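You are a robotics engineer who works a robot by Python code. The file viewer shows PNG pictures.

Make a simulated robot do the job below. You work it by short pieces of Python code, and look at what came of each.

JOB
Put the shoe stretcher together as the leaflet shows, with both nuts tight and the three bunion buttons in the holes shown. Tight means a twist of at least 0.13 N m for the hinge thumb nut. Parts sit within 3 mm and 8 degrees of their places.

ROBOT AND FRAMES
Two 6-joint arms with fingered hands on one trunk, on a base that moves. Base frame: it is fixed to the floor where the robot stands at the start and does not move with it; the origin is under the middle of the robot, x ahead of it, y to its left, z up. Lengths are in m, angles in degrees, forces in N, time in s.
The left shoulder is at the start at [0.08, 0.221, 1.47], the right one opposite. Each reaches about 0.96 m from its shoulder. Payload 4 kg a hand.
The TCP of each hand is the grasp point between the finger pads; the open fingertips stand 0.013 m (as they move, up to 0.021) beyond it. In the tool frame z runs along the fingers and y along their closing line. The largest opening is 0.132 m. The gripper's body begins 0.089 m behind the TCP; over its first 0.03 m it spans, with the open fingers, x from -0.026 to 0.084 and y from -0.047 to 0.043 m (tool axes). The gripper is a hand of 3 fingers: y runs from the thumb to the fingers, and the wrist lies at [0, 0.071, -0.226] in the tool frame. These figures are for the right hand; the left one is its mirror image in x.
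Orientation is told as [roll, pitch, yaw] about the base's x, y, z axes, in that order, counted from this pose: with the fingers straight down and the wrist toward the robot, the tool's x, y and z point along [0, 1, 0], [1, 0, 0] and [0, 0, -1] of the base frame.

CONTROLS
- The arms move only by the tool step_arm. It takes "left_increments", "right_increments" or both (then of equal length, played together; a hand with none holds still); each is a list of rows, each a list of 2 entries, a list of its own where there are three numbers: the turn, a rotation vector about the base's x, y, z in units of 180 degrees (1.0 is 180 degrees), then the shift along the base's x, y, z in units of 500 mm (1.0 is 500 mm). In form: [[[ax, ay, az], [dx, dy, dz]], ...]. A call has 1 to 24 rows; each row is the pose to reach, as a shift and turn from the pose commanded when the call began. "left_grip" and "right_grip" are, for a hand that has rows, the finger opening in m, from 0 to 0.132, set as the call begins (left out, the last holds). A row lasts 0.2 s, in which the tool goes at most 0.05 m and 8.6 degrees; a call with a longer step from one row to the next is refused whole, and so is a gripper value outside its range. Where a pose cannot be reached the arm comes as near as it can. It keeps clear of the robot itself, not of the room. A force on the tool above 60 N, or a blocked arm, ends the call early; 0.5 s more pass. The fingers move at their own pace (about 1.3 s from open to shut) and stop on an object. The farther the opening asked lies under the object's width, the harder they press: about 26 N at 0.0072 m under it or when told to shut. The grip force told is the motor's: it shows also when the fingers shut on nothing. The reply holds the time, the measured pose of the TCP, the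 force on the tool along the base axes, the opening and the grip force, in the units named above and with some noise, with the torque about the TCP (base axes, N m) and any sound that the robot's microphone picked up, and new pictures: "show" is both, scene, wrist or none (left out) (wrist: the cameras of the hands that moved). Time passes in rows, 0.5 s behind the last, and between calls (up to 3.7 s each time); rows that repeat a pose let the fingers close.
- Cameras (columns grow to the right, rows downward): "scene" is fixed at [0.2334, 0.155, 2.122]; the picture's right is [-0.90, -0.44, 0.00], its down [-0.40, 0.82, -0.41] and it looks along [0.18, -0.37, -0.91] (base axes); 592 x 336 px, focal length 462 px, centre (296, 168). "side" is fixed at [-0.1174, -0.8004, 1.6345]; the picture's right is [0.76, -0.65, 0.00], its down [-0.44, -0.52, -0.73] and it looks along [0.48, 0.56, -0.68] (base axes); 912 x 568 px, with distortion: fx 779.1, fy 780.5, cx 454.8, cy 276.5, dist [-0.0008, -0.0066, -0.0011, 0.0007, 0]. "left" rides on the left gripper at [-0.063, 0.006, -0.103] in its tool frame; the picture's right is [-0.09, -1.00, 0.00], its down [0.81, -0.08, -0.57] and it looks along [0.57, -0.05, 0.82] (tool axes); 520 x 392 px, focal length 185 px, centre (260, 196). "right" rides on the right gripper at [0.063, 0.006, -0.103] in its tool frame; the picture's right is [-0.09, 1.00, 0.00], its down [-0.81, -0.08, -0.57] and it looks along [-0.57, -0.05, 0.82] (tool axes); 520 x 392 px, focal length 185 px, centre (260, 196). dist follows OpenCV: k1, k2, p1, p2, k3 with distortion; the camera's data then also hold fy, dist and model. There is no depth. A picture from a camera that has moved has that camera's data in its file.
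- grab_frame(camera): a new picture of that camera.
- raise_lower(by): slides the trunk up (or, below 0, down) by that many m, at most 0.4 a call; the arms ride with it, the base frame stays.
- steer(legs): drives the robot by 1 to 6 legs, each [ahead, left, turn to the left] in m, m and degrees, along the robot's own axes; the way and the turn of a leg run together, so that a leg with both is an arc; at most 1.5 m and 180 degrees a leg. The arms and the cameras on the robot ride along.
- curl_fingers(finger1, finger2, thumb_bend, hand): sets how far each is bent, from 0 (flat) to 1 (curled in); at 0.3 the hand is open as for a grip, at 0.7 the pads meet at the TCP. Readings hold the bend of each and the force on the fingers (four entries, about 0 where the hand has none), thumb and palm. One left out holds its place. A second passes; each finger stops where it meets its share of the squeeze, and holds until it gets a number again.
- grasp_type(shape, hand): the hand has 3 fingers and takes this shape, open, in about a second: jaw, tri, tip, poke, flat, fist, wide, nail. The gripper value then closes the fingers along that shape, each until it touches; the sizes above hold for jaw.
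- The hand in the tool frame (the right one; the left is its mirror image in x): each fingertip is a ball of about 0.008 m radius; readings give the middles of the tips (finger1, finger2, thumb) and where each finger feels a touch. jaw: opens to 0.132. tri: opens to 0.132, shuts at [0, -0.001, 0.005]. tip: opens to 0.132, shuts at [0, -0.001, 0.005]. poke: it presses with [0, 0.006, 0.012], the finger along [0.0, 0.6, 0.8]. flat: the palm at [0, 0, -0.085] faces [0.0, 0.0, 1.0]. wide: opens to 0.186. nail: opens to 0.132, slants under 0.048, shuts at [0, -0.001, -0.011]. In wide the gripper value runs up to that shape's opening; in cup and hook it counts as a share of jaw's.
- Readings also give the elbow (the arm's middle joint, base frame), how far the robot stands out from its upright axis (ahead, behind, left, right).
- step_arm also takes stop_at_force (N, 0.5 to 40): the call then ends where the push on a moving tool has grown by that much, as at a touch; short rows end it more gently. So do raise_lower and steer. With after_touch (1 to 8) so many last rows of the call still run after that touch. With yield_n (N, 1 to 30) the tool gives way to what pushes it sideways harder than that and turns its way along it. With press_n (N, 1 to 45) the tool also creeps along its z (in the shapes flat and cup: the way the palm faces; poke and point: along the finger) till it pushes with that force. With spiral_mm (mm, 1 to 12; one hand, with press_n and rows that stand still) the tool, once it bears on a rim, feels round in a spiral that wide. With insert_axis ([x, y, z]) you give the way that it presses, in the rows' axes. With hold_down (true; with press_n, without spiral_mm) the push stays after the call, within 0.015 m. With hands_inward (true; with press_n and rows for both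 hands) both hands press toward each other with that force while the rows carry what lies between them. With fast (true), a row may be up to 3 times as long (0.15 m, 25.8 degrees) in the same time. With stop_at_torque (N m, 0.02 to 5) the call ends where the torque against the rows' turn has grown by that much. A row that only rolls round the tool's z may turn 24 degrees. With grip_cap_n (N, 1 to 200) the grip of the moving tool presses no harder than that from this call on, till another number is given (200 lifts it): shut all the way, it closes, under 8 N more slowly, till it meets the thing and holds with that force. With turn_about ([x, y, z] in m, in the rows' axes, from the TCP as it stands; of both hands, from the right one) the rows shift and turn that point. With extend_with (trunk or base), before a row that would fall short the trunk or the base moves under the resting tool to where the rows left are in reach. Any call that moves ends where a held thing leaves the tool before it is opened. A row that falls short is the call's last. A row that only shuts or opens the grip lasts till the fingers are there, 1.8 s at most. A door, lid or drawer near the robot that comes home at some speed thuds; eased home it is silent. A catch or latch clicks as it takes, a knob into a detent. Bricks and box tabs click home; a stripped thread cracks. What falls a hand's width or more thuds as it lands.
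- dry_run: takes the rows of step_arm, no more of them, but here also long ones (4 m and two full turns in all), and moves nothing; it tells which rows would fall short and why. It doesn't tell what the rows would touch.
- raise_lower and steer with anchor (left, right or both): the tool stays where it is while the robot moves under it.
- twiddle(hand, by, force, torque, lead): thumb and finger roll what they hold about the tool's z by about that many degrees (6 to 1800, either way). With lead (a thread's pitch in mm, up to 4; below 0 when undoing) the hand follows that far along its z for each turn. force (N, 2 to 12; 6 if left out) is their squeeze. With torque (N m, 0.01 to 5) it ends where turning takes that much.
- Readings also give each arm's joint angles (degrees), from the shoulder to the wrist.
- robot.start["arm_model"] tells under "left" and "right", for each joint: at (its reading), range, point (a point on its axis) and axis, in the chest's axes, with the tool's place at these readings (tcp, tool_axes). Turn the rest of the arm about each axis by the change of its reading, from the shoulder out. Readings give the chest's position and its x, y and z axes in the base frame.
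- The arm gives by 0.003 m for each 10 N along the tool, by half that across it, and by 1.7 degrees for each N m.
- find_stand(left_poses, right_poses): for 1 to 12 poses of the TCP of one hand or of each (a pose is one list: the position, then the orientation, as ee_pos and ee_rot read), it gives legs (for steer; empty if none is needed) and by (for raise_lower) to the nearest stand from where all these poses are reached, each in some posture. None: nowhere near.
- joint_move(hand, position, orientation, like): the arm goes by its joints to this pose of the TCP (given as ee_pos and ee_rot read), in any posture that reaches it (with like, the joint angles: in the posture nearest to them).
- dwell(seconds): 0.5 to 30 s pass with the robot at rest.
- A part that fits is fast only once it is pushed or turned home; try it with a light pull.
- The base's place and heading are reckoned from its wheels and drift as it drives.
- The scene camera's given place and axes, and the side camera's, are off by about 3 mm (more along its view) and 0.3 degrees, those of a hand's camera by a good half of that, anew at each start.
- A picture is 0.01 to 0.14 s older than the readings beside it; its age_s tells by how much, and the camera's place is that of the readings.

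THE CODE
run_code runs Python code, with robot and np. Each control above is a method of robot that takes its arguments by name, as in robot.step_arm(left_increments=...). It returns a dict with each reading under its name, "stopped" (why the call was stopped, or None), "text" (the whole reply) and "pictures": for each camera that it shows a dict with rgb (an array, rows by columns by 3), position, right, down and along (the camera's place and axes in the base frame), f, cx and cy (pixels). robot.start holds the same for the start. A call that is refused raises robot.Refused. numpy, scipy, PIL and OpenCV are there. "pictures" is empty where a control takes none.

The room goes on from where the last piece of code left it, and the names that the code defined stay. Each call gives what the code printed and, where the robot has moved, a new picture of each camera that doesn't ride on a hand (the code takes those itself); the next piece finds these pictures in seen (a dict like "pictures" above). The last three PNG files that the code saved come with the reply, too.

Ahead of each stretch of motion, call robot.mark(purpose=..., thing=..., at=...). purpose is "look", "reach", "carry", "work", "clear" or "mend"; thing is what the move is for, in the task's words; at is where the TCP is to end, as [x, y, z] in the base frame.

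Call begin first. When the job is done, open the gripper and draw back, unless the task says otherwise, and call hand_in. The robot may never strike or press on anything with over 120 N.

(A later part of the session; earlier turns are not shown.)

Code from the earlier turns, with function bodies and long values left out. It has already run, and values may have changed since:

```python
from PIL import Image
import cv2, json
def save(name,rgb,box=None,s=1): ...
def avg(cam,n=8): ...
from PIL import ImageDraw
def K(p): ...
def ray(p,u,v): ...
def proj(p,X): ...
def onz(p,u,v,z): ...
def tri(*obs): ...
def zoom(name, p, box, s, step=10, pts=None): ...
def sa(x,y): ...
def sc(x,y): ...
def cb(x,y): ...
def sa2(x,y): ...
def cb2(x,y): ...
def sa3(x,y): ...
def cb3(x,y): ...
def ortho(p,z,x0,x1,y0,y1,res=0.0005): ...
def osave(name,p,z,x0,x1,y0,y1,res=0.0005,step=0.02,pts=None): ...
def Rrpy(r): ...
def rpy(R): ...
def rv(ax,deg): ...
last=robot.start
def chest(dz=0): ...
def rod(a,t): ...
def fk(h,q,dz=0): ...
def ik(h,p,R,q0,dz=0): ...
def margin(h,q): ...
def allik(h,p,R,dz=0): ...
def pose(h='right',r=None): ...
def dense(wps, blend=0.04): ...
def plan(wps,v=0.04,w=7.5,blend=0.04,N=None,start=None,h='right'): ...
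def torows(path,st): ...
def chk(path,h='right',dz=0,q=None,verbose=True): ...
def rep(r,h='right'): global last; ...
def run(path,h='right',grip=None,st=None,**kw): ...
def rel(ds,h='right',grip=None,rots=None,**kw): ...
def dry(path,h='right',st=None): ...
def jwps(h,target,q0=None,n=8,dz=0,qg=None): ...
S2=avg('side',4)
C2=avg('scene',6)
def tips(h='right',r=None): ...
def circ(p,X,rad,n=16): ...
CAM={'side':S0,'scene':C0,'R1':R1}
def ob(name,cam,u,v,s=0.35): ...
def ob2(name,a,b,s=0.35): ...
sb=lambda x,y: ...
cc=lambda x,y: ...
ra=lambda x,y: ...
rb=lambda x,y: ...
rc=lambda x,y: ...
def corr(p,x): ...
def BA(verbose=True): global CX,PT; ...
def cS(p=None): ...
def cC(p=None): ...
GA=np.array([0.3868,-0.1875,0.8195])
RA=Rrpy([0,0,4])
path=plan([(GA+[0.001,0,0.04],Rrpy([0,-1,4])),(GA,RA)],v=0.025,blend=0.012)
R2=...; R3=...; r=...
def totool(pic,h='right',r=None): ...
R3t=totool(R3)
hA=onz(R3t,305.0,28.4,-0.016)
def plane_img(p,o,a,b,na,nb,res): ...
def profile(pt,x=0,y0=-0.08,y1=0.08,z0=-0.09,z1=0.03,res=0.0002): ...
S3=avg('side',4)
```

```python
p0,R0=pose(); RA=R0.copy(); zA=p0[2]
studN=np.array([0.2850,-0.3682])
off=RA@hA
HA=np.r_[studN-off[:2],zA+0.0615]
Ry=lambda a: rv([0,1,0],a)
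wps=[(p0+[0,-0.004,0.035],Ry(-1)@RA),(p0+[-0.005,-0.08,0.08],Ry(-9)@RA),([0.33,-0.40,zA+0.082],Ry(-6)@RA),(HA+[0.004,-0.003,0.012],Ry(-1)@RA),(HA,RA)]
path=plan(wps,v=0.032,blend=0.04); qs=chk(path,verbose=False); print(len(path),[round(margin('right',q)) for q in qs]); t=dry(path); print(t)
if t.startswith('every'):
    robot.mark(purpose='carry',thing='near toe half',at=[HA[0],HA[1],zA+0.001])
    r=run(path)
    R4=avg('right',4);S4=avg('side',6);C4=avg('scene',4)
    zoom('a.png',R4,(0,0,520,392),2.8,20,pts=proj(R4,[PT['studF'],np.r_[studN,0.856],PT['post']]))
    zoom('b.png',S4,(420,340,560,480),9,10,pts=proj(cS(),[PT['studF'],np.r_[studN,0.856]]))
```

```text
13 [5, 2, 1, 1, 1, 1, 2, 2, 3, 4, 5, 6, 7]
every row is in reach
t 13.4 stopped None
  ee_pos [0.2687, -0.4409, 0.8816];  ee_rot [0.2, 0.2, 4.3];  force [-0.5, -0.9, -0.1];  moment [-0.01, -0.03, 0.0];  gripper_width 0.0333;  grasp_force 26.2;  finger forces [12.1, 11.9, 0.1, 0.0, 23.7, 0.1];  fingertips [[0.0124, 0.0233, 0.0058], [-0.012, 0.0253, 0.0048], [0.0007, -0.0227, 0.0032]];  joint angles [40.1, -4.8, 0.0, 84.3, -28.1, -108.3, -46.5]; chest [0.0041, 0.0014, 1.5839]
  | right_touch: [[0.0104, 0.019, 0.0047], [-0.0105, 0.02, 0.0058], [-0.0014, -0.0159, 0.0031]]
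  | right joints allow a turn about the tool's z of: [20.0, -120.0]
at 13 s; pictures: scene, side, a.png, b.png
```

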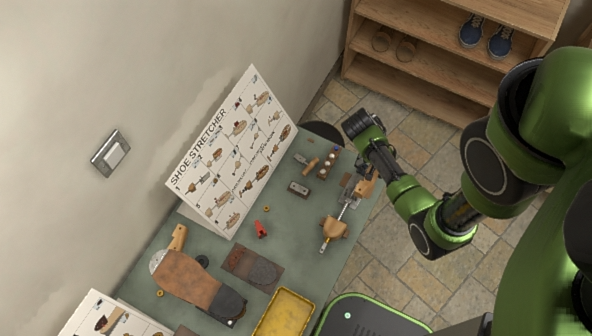

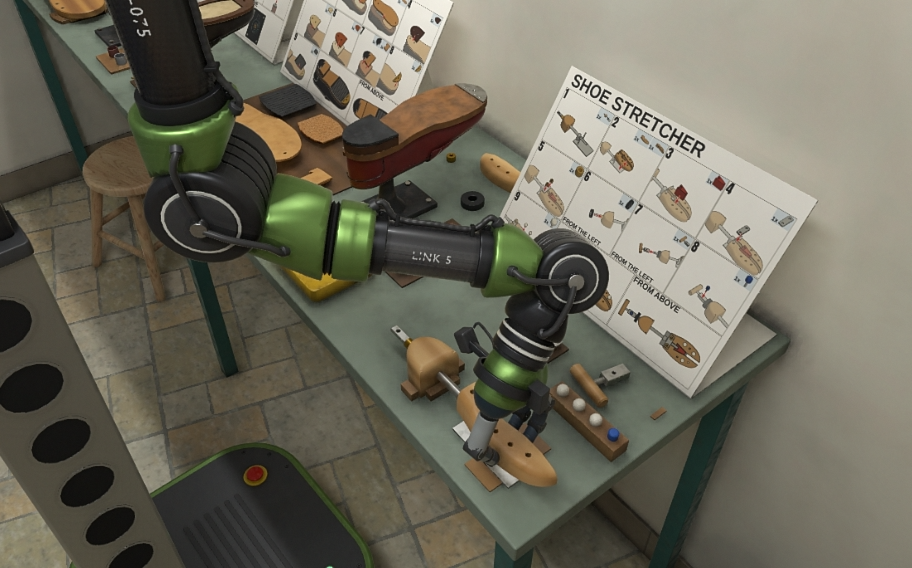

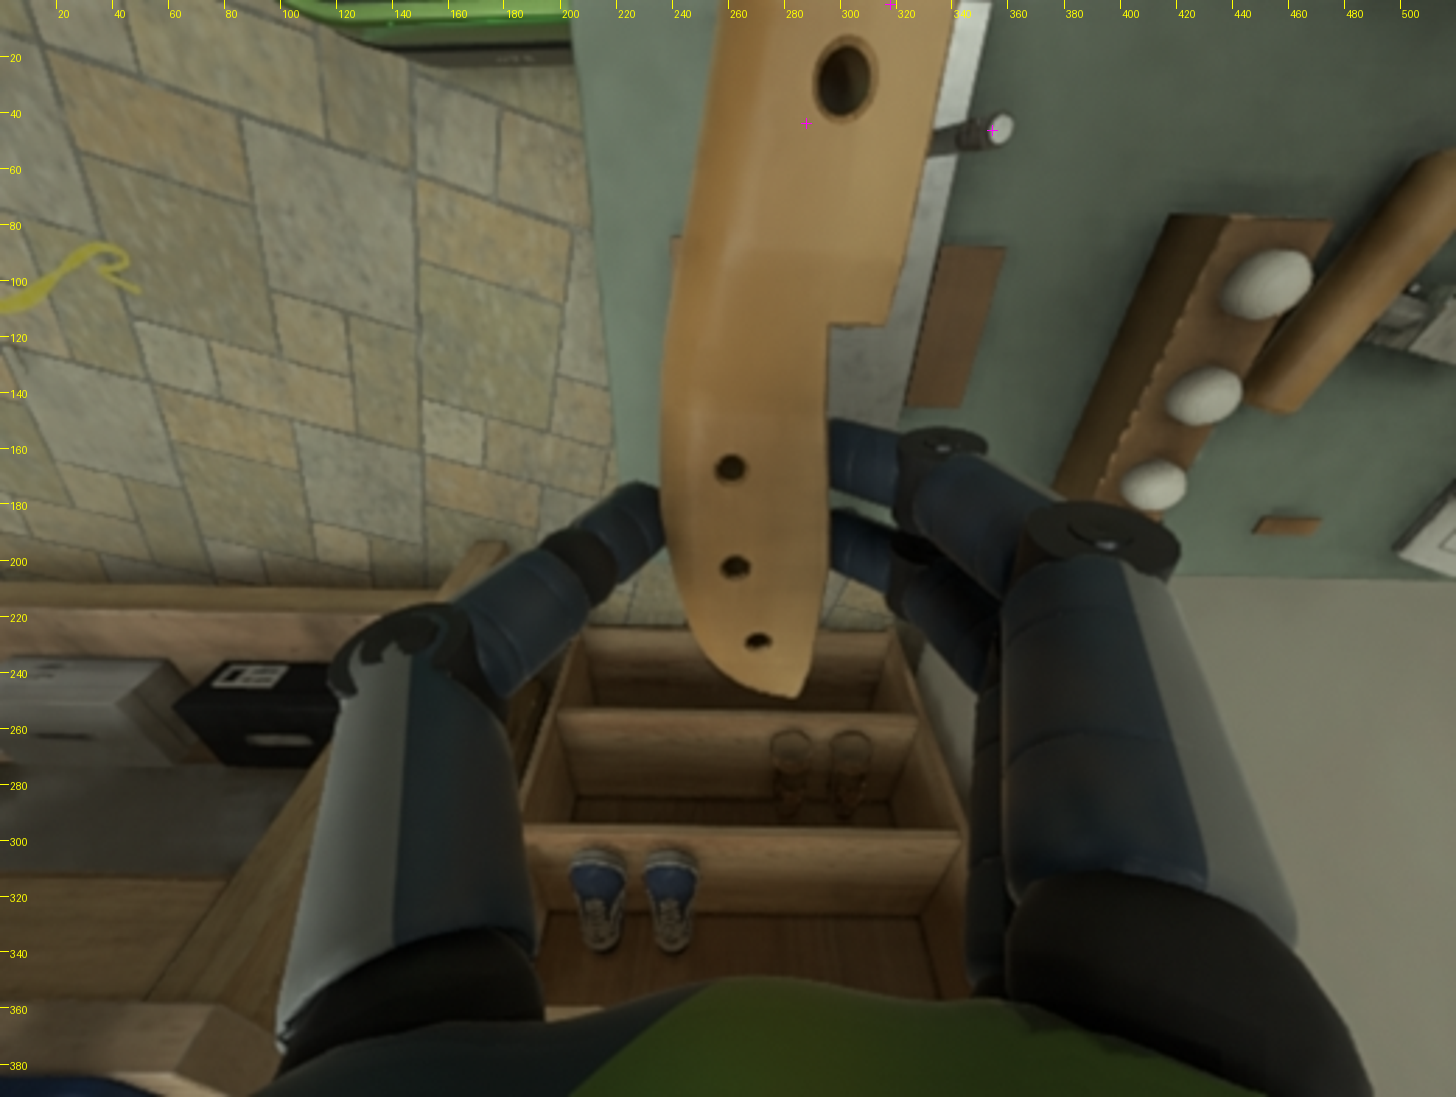

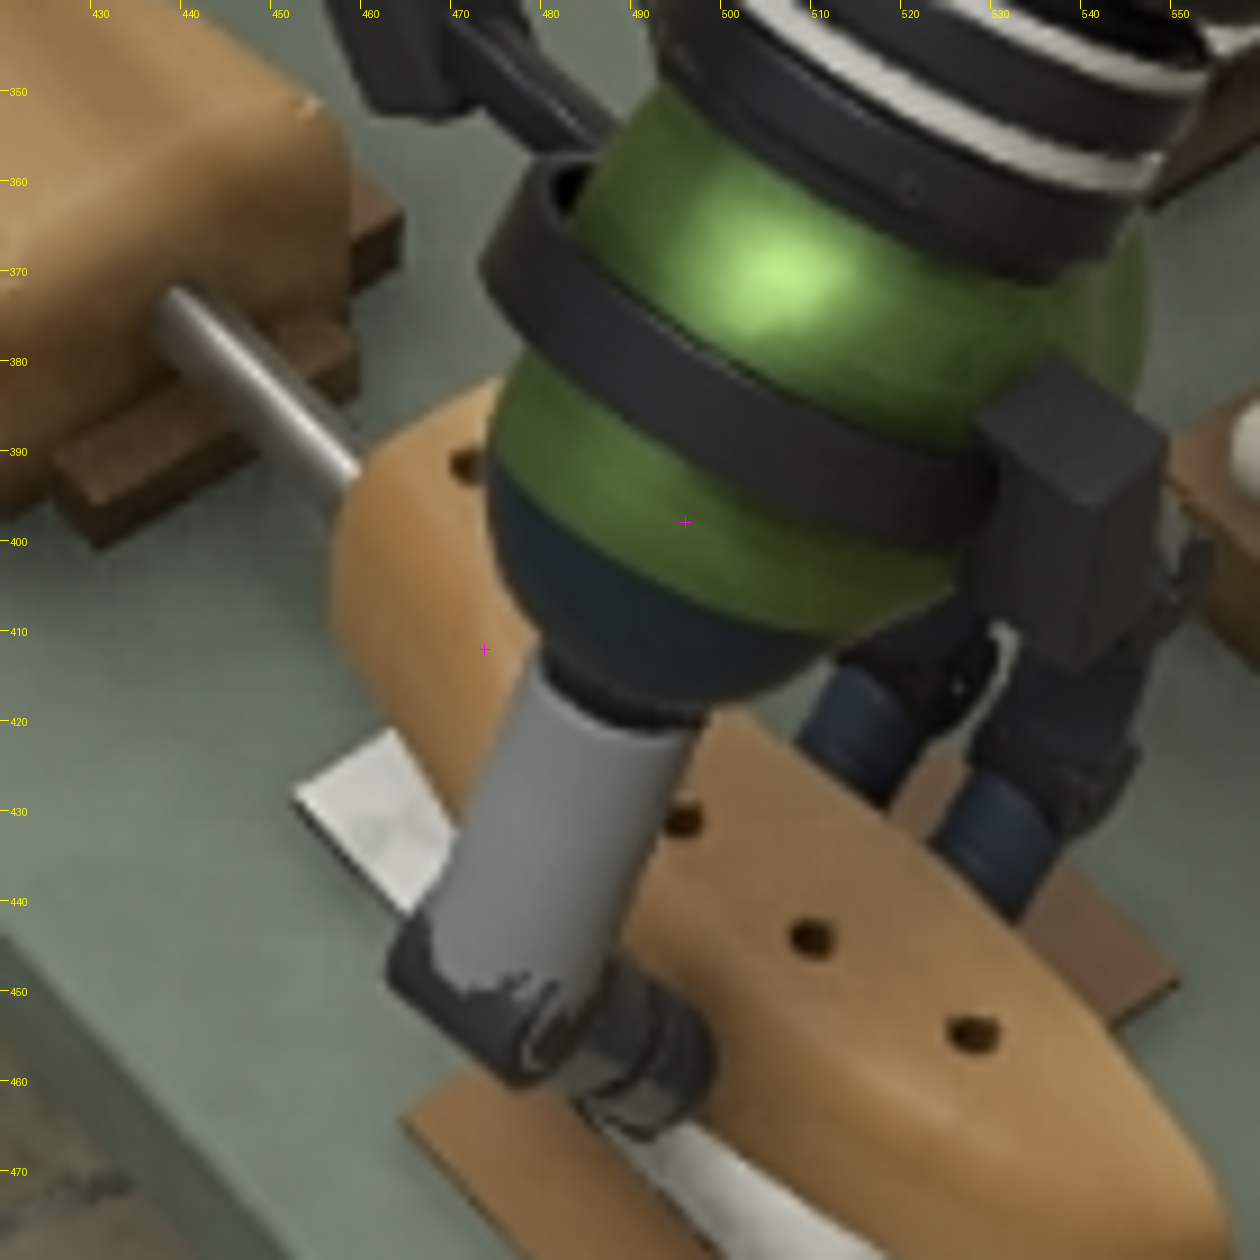

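```python
zoom('a.png',R4,(280,0,380,70),14,5)
zoom('b.png',R4,(310,70,520,220),7,10)
```

```text
at 13 s; pictures: a.png, b.png
```

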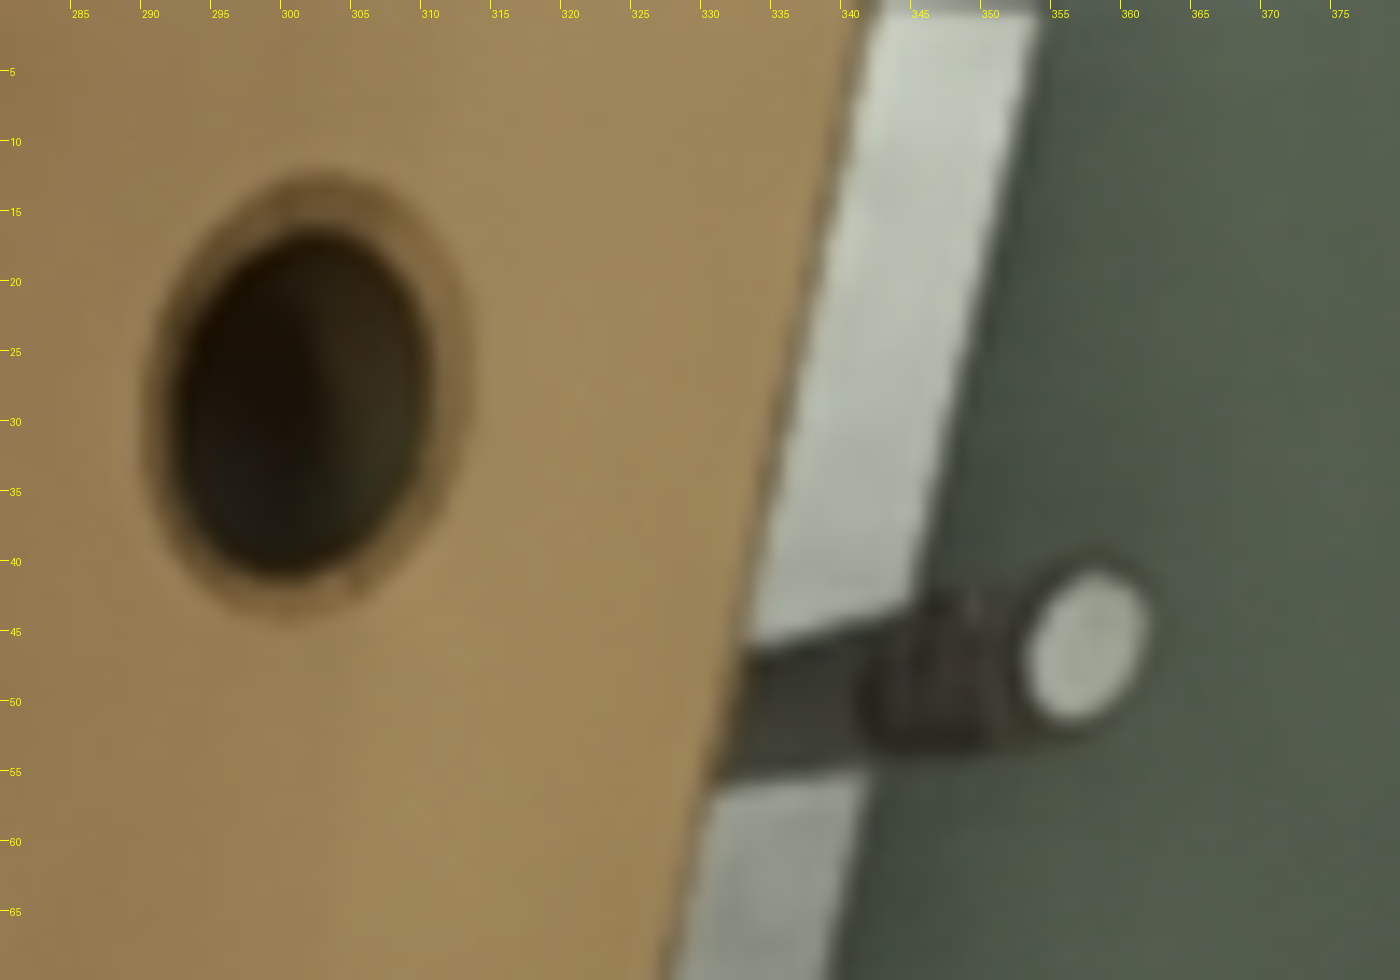

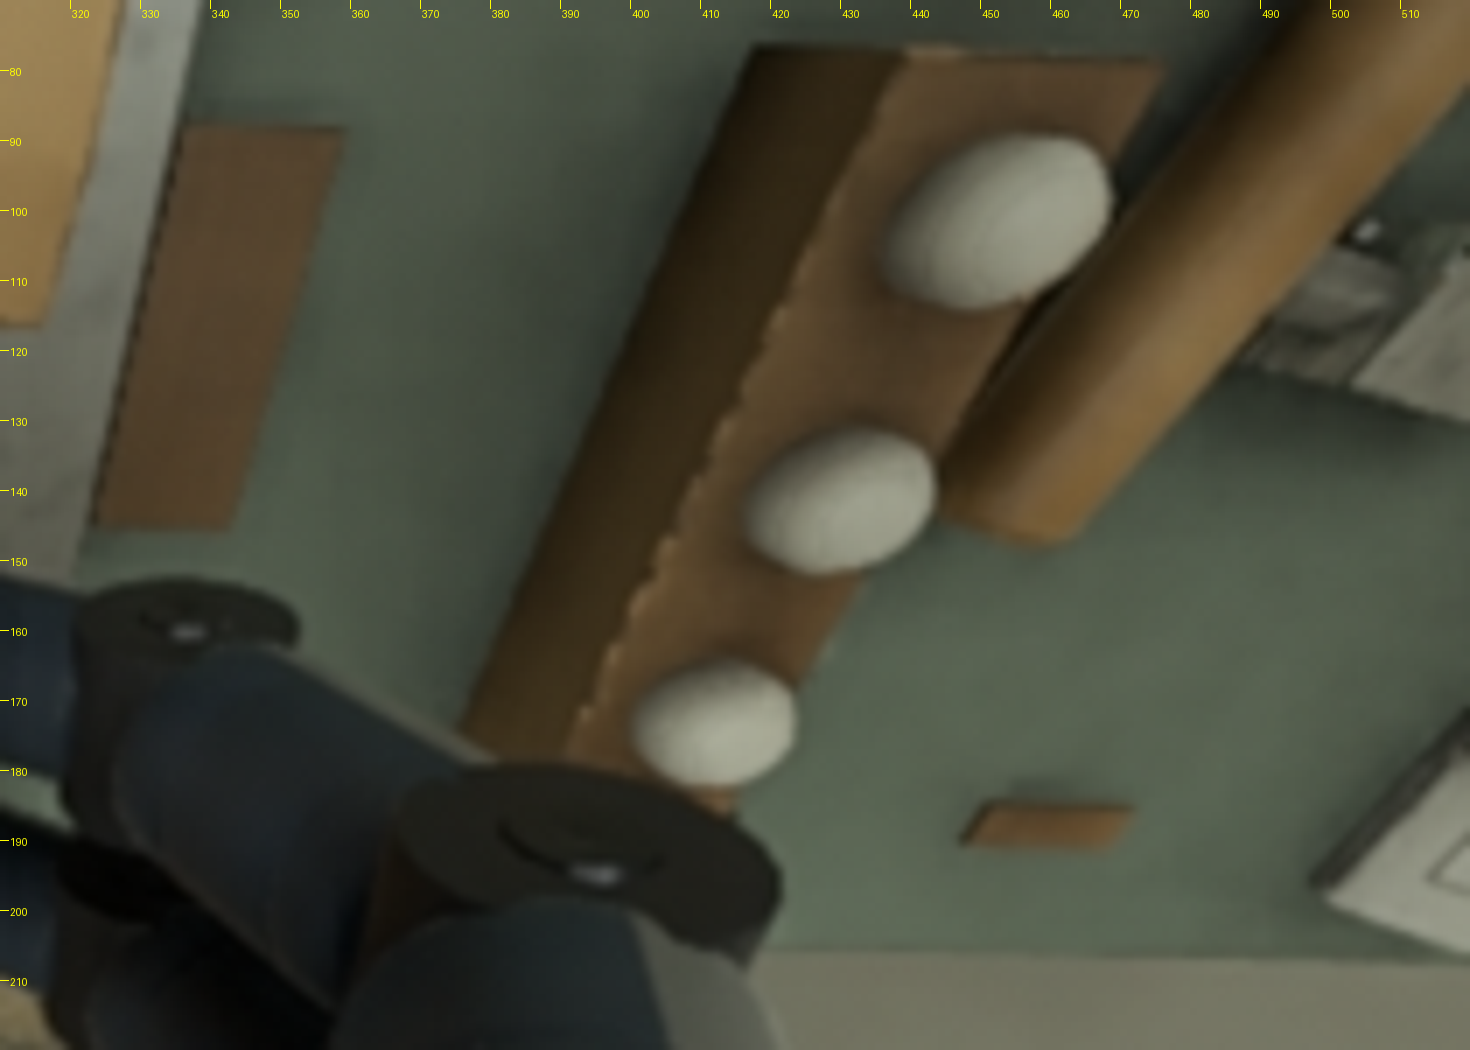

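```python
CAM['R4']=R4; r4=last
z4=lambda x,y:(310+x/7,70+y/7)
ob('studF','R4',357.6,46.1,0.3)
for n,q in [('b1',z4(997,221)),('b2',z4(841,500)),('b3',z4(714,724)),('scrap',z4(1052,828))]: ob(n,'R4',*q,0.5)
ob('tapeF1','R4',*z4(348,128));ob('tapeF2','R4',*z4(230,531))
ob('tapeF1','side',*sa(1016,792)[1:],.5);ob('tapeF2','side',*sa(1198,970)[1:],.5)
ob('tapeF1','R1',*ra(495,521),.6);ob('tapeF2','R1',*ra(535,658),.6)
BA()
for n in('studF','post','tang','b1','b2','b3','tapeF1','tapeF2','scrap'): print(n,PT[n])
R4c=corr(R4,CX['R4']);R4t=totool(R4)
zs=PT['studF'][2]
sN=onz(cS(),*sa(657,712)[1:],zs); print('near stud by side cam',sN, sN-PT['studF'],np.linalg.norm(sN-PT['studF']))
hA=onz(R4t,301.9,28.5,-0.016); p,R=pose()
sF=onz(R4,357.6,46.1,zs+R4['position'][2]-R4c['position'][2])
ax=PT['post']-PT['tang'];ax[2]=0;ax/=np.linalg.norm(ax);lat=np.array([-ax[1],ax[0],0]);print('axis',ax,lat)
hw=p+R@hA; print('hole',hw,'stud near',sF-0.036*lat,'err',(sF-0.036*lat-hw)[:2]*1e3)
zoom('a.png',S4,(450,370,560,480),11,10,pts=proj(cS(),[hw+CX['R4'][:3]]+[p+CX['R4'][:3]+R@onz(R4t,u,v,-0.0086) for u,v in[(260.8,167),(262.5,202.5),(270.8,229)]]))
```

```text
rms 0.3359122962003895
side [ 0.8 -0.1 -1.9] [-0.09 -0.1   0.08]
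scene [-0.9 -0.3  1.3] [-0.14 -0.06  0.04]
R1 [-0.2 -0.4 -1.4] [0.01 0.03 0.07]
R4 [-0.6 -0.3 -0. ] [-0.01  0.13 -0.11]
studF [ 0.3217 -0.3701  0.8557]
post [ 0.3038 -0.3482  0.8354]
tang [ 0.3116 -0.179   0.8306]
b1 [ 0.4114 -0.4025  0.8306]
b2 [ 0.4101 -0.4325  0.8305]
b3 [ 0.4083 -0.4625  0.8308]
tapeF1 [ 0.3528 -0.3949  0.8027]
tapeF2 [ 0.3502 -0.4448  0.803 ]
scrap [ 0.4971 -0.4976  0.8026]
near stud by side cam [ 0.2863 -0.3676  0.8557] [-0.0354  0.0025 -0.    ] 0.03546892090434459
axis [-0.0459 -0.9989  0.    ] [ 0.9989 -0.0459  0.    ]
hole [ 0.2846 -0.3673  0.8978] stud near [ 0.2867 -0.3681  0.8557] err [ 2.0416 -0.8034]
at 13 s; pictures: a.png
```

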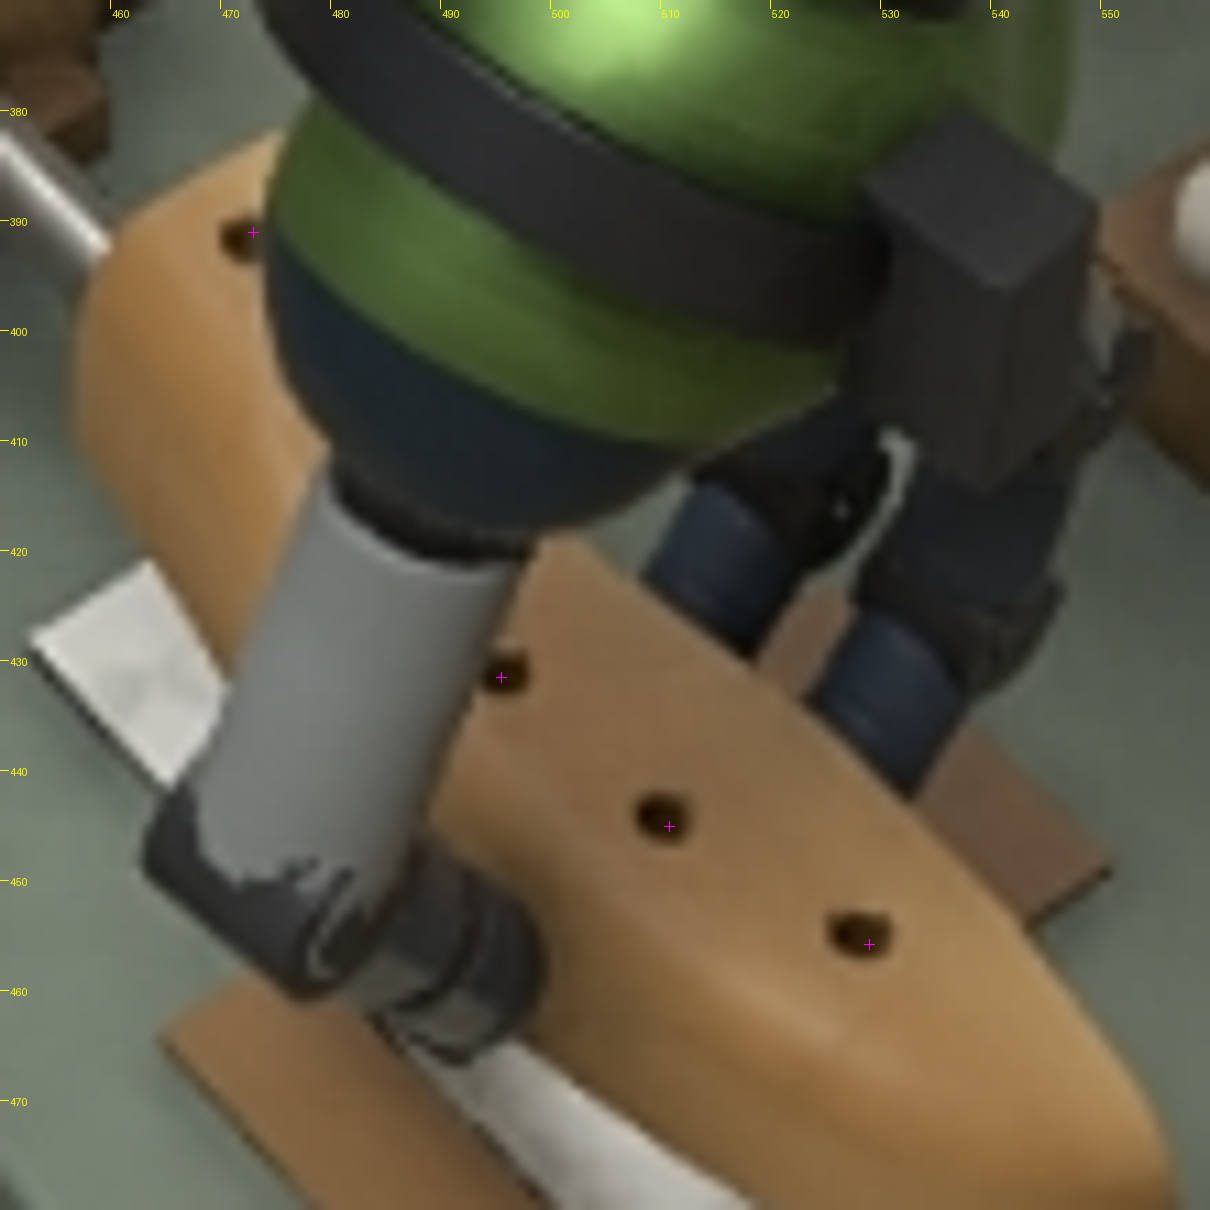

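```python
h3=p+R@onz(R4t,270.8,229,-0.0086); d0=PT['a3']-PT['a0']; d1=h3-hw
ang=lambda d: np.degrees(np.arctan2(d[0],-d[1]))
print('hinge->h3 heading lying',ang(d0),'now',ang(d1),'frame',ang(ax))
dyaw=ang(d0)-ang(d1)-0.3
c=np.array([0.0021,-0.0009,0])
ds=[c+[0,0,-0.002]]+[c+[0,0,-z] for z in (0.005,0.008,0.012,0.018,0.026,0.036,0.046,0.054,0.058,0.0615)]
r=rel(ds,rots=[[0,0,dyaw]]*len(ds),turn_about=(R@hA).tolist(),stop_at_force=4)
R5=avg('right',2);save('a.png',R5['rgb'],None,2)
```

```text
hinge->h3 heading lying -5.070301748871372 now -4.854211584687535 frame -2.6289620351062477
t 16.9 stopped stopped in row 11 (right hand): the force on the tool changed by as much as was asked; the commanded pose now lies on the row's line, as far along as the tool got
  ee_pos [0.2698, -0.441, 0.826];  ee_rot [0.2, 0.2, 3.9];  force [-0.7, -0.2, -1.3];  moment [-0.01, 0.0, 0.0];  gripper_width 0.0331;  grasp_force 26.1;  finger forces [12.7, 11.9, 0.1, 0.0, 24.3, 0.0];  fingertips [[0.0124, 0.0233, 0.0058], [-0.0123, 0.0238, 0.0046], [0.0007, -0.0227, 0.0032]];  joint angles [40.0, -0.9, 0.0, 70.2, -26.7, -99.5, -41.1]; chest [0.0038, 0.0001, 1.5836]
  | right_touch: [[0.0113, 0.0187, 0.005], [-0.0114, 0.0194, 0.0056], [-0.0016, -0.0175, 0.0028]]
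  | right joints allow a turn about the tool's z of: [220.0, -120.0]
  | stopped in row 11 (right hand): the force on the tool changed by as much as was asked; the commanded pose now lies on the row's line, as far along as the tool got
at 17 s; pictures: scene, side, a.png
```

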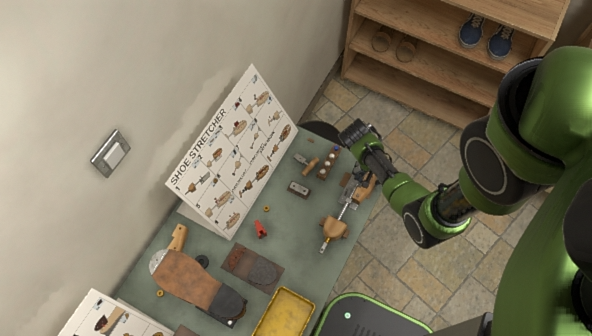

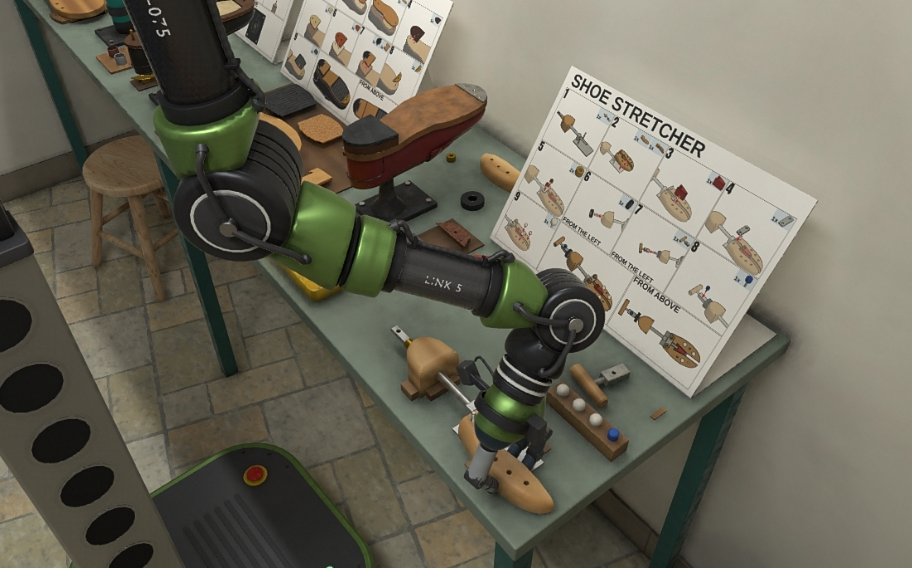

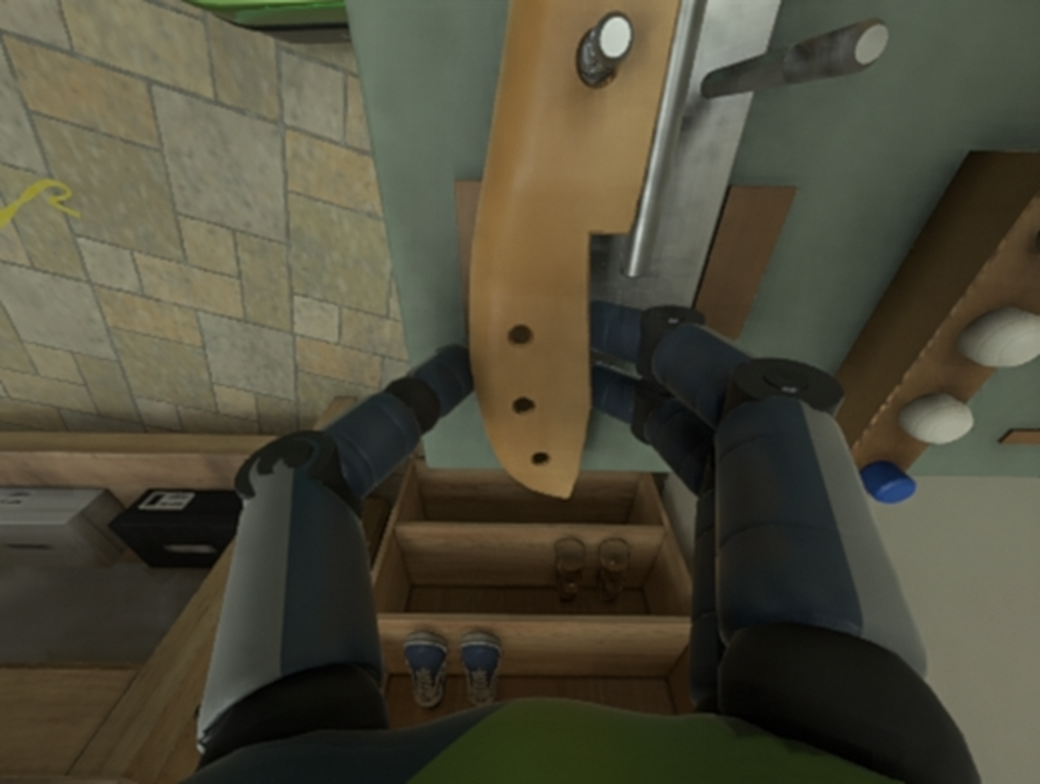

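```python
robot.mark(purpose='work',thing='near toe half',at=[0.270,-0.441,0.822])
r=rel([[0,0,-0.002],[0,0,-0.003],[0,0,-0.003],[0,0,-0.003]],press_n=4)
R5=avg('right',4); r5=last; S5=avg('side',4)
zoom('a.png',R5,(230,0,460,200),6.5,10)
zoom('b.png',S5,(430,380,580,530),8,10)
```

```text
t 17.8 stopped None
  ee_pos [0.2701, -0.4419, 0.823];  ee_rot [0.0, 0.0, 3.7];  force [-0.3, -0.3, 4.5];  moment [-0.04, -0.08, -0.02];  gripper_width 0.0332;  grasp_force 26.1;  finger forces [12.5, 12.4, 0.0, 0.1, 25.0, 0.1];  fingertips [[0.0124, 0.0233, 0.0058], [-0.0123, 0.0238, 0.0046], [0.0007, -0.0227, 0.0032]];  joint angles [40.1, -0.5, 0.0, 69.0, -26.7, -98.5, -40.8]; chest [0.0027, 0.0031, 1.5843]
  | left_mean force: [0.15, 0.08, 0.12]
  | right_mean force: [0.2, 0.16, 3.87]
  | right_touch: [[0.011, 0.0189, 0.0044], [-0.0117, 0.0202, 0.0045], [-0.0012, -0.0179, 0.0031]]
  | right joints allow a turn about the tool's z of: [220.0, -120.0]
at 18 s; pictures: scene, side, a.png, b.png
```

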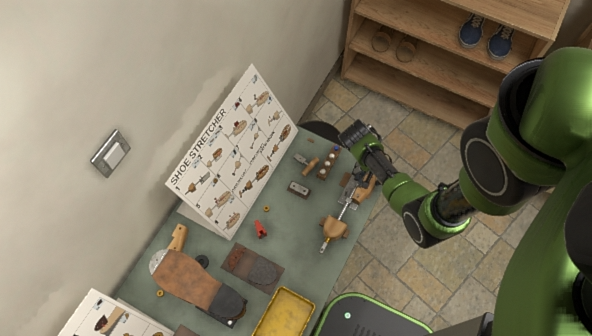

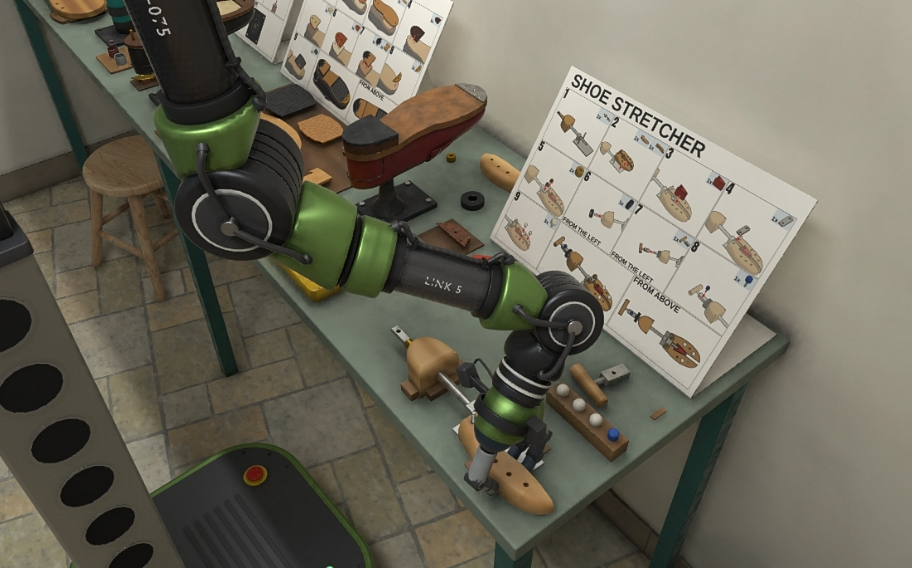

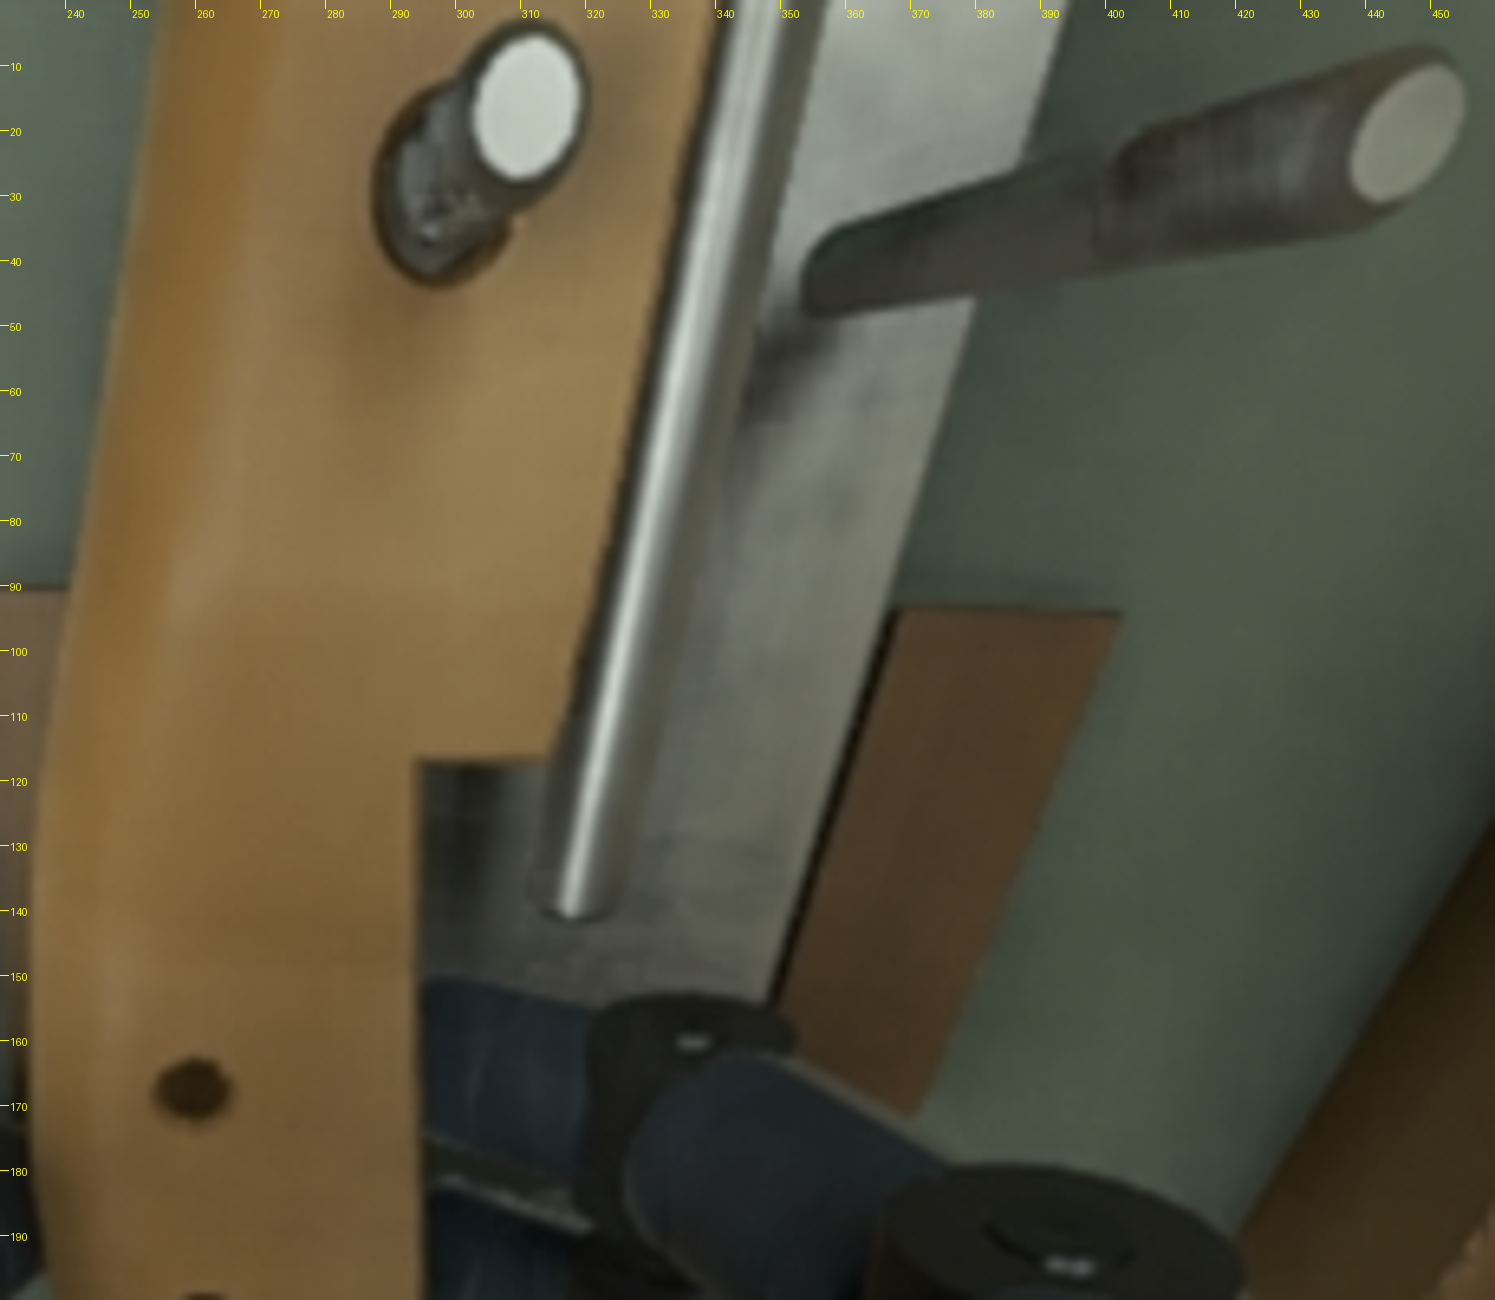

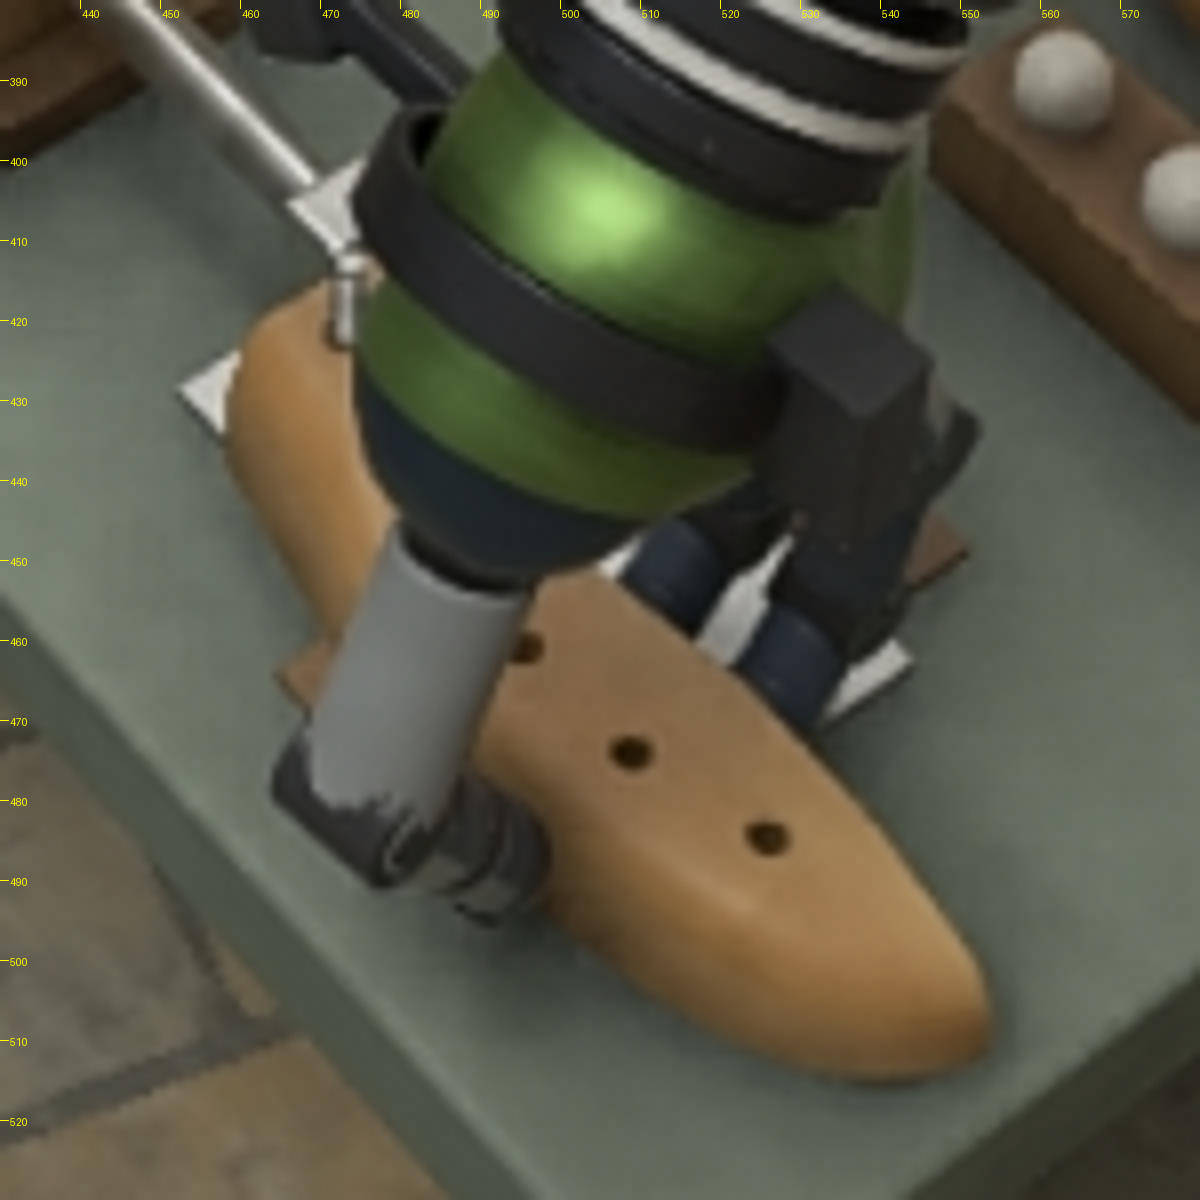

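```python
CAM['R5']=R5
z5=lambda x,y:(230+x/6.5,y/6.5)
ob('studF','R5',*z5(1408,133),0.5);ob('studN','R5',*z5(527,107),0.4);ob('tapeF1','R5',*z5(1123,614),0.6)
ob('studN','side',*sa(657,712)[1:],0.5)
BA(); print(PT['studF'],PT['studN'],np.linalg.norm(PT['studF']-PT['studN']))
r2={'right_ee_pos':[0.4274,-0.2043,0.8665],'right_ee_rot':[-0.2,-4.2,-0.2]}
r3={'right_ee_pos':[0.3858,-0.1886,0.8199],'right_ee_rot':[0.1,0.0,4.1]}
S2t=totool(cS(S2),r=r2);S3t=totool(cS(S3),r=r3);S4t=totool(cS(S4),r=r4);S5t=totool(cS(S5),r=r5);C2t=totool(cC(C2),r=r2);C4t=totool(cC(C4),r=r4)
def around(pt,X,half,s):
    u,v=proj(pt,X);return (int(u-half),int(v-half),int(u+half),int(v+half))
for nm,pt,hf,s in(('a.png',S2t,70,9),('b.png',S5t,80,8),('c.png',C4t,40,14)):
    b=around(pt,[0.01,0.01,-0.13],hf,s);print(nm,b);zoom(nm,pt,b,s,10)
```

```text
rms 0.3595688003068045
side [ 1.1  0.9 -1.8] [-0.15 -0.12  0.09]
scene [-0.8 -0.5  1.1] [-0.15 -0.05  0.06]
R1 [-0.2 -0.6 -0.9] [-0.04  0.05  0.09]
R4 [-0.3 -0.5  0.1] [-0.02  0.08 -0.11]
R5 [-0.7  0.2 -0.9] [-0.    0.07  0.01]
[ 0.3218 -0.3704  0.8567] [ 0.2841 -0.3692  0.8599] 0.03791747747625367
a.png (399, 139, 539, 279)
b.png (429, 316, 589, 476)
c.png (336, 115, 416, 195)
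at 18 s; pictures: a.png, b.png, c.png
```

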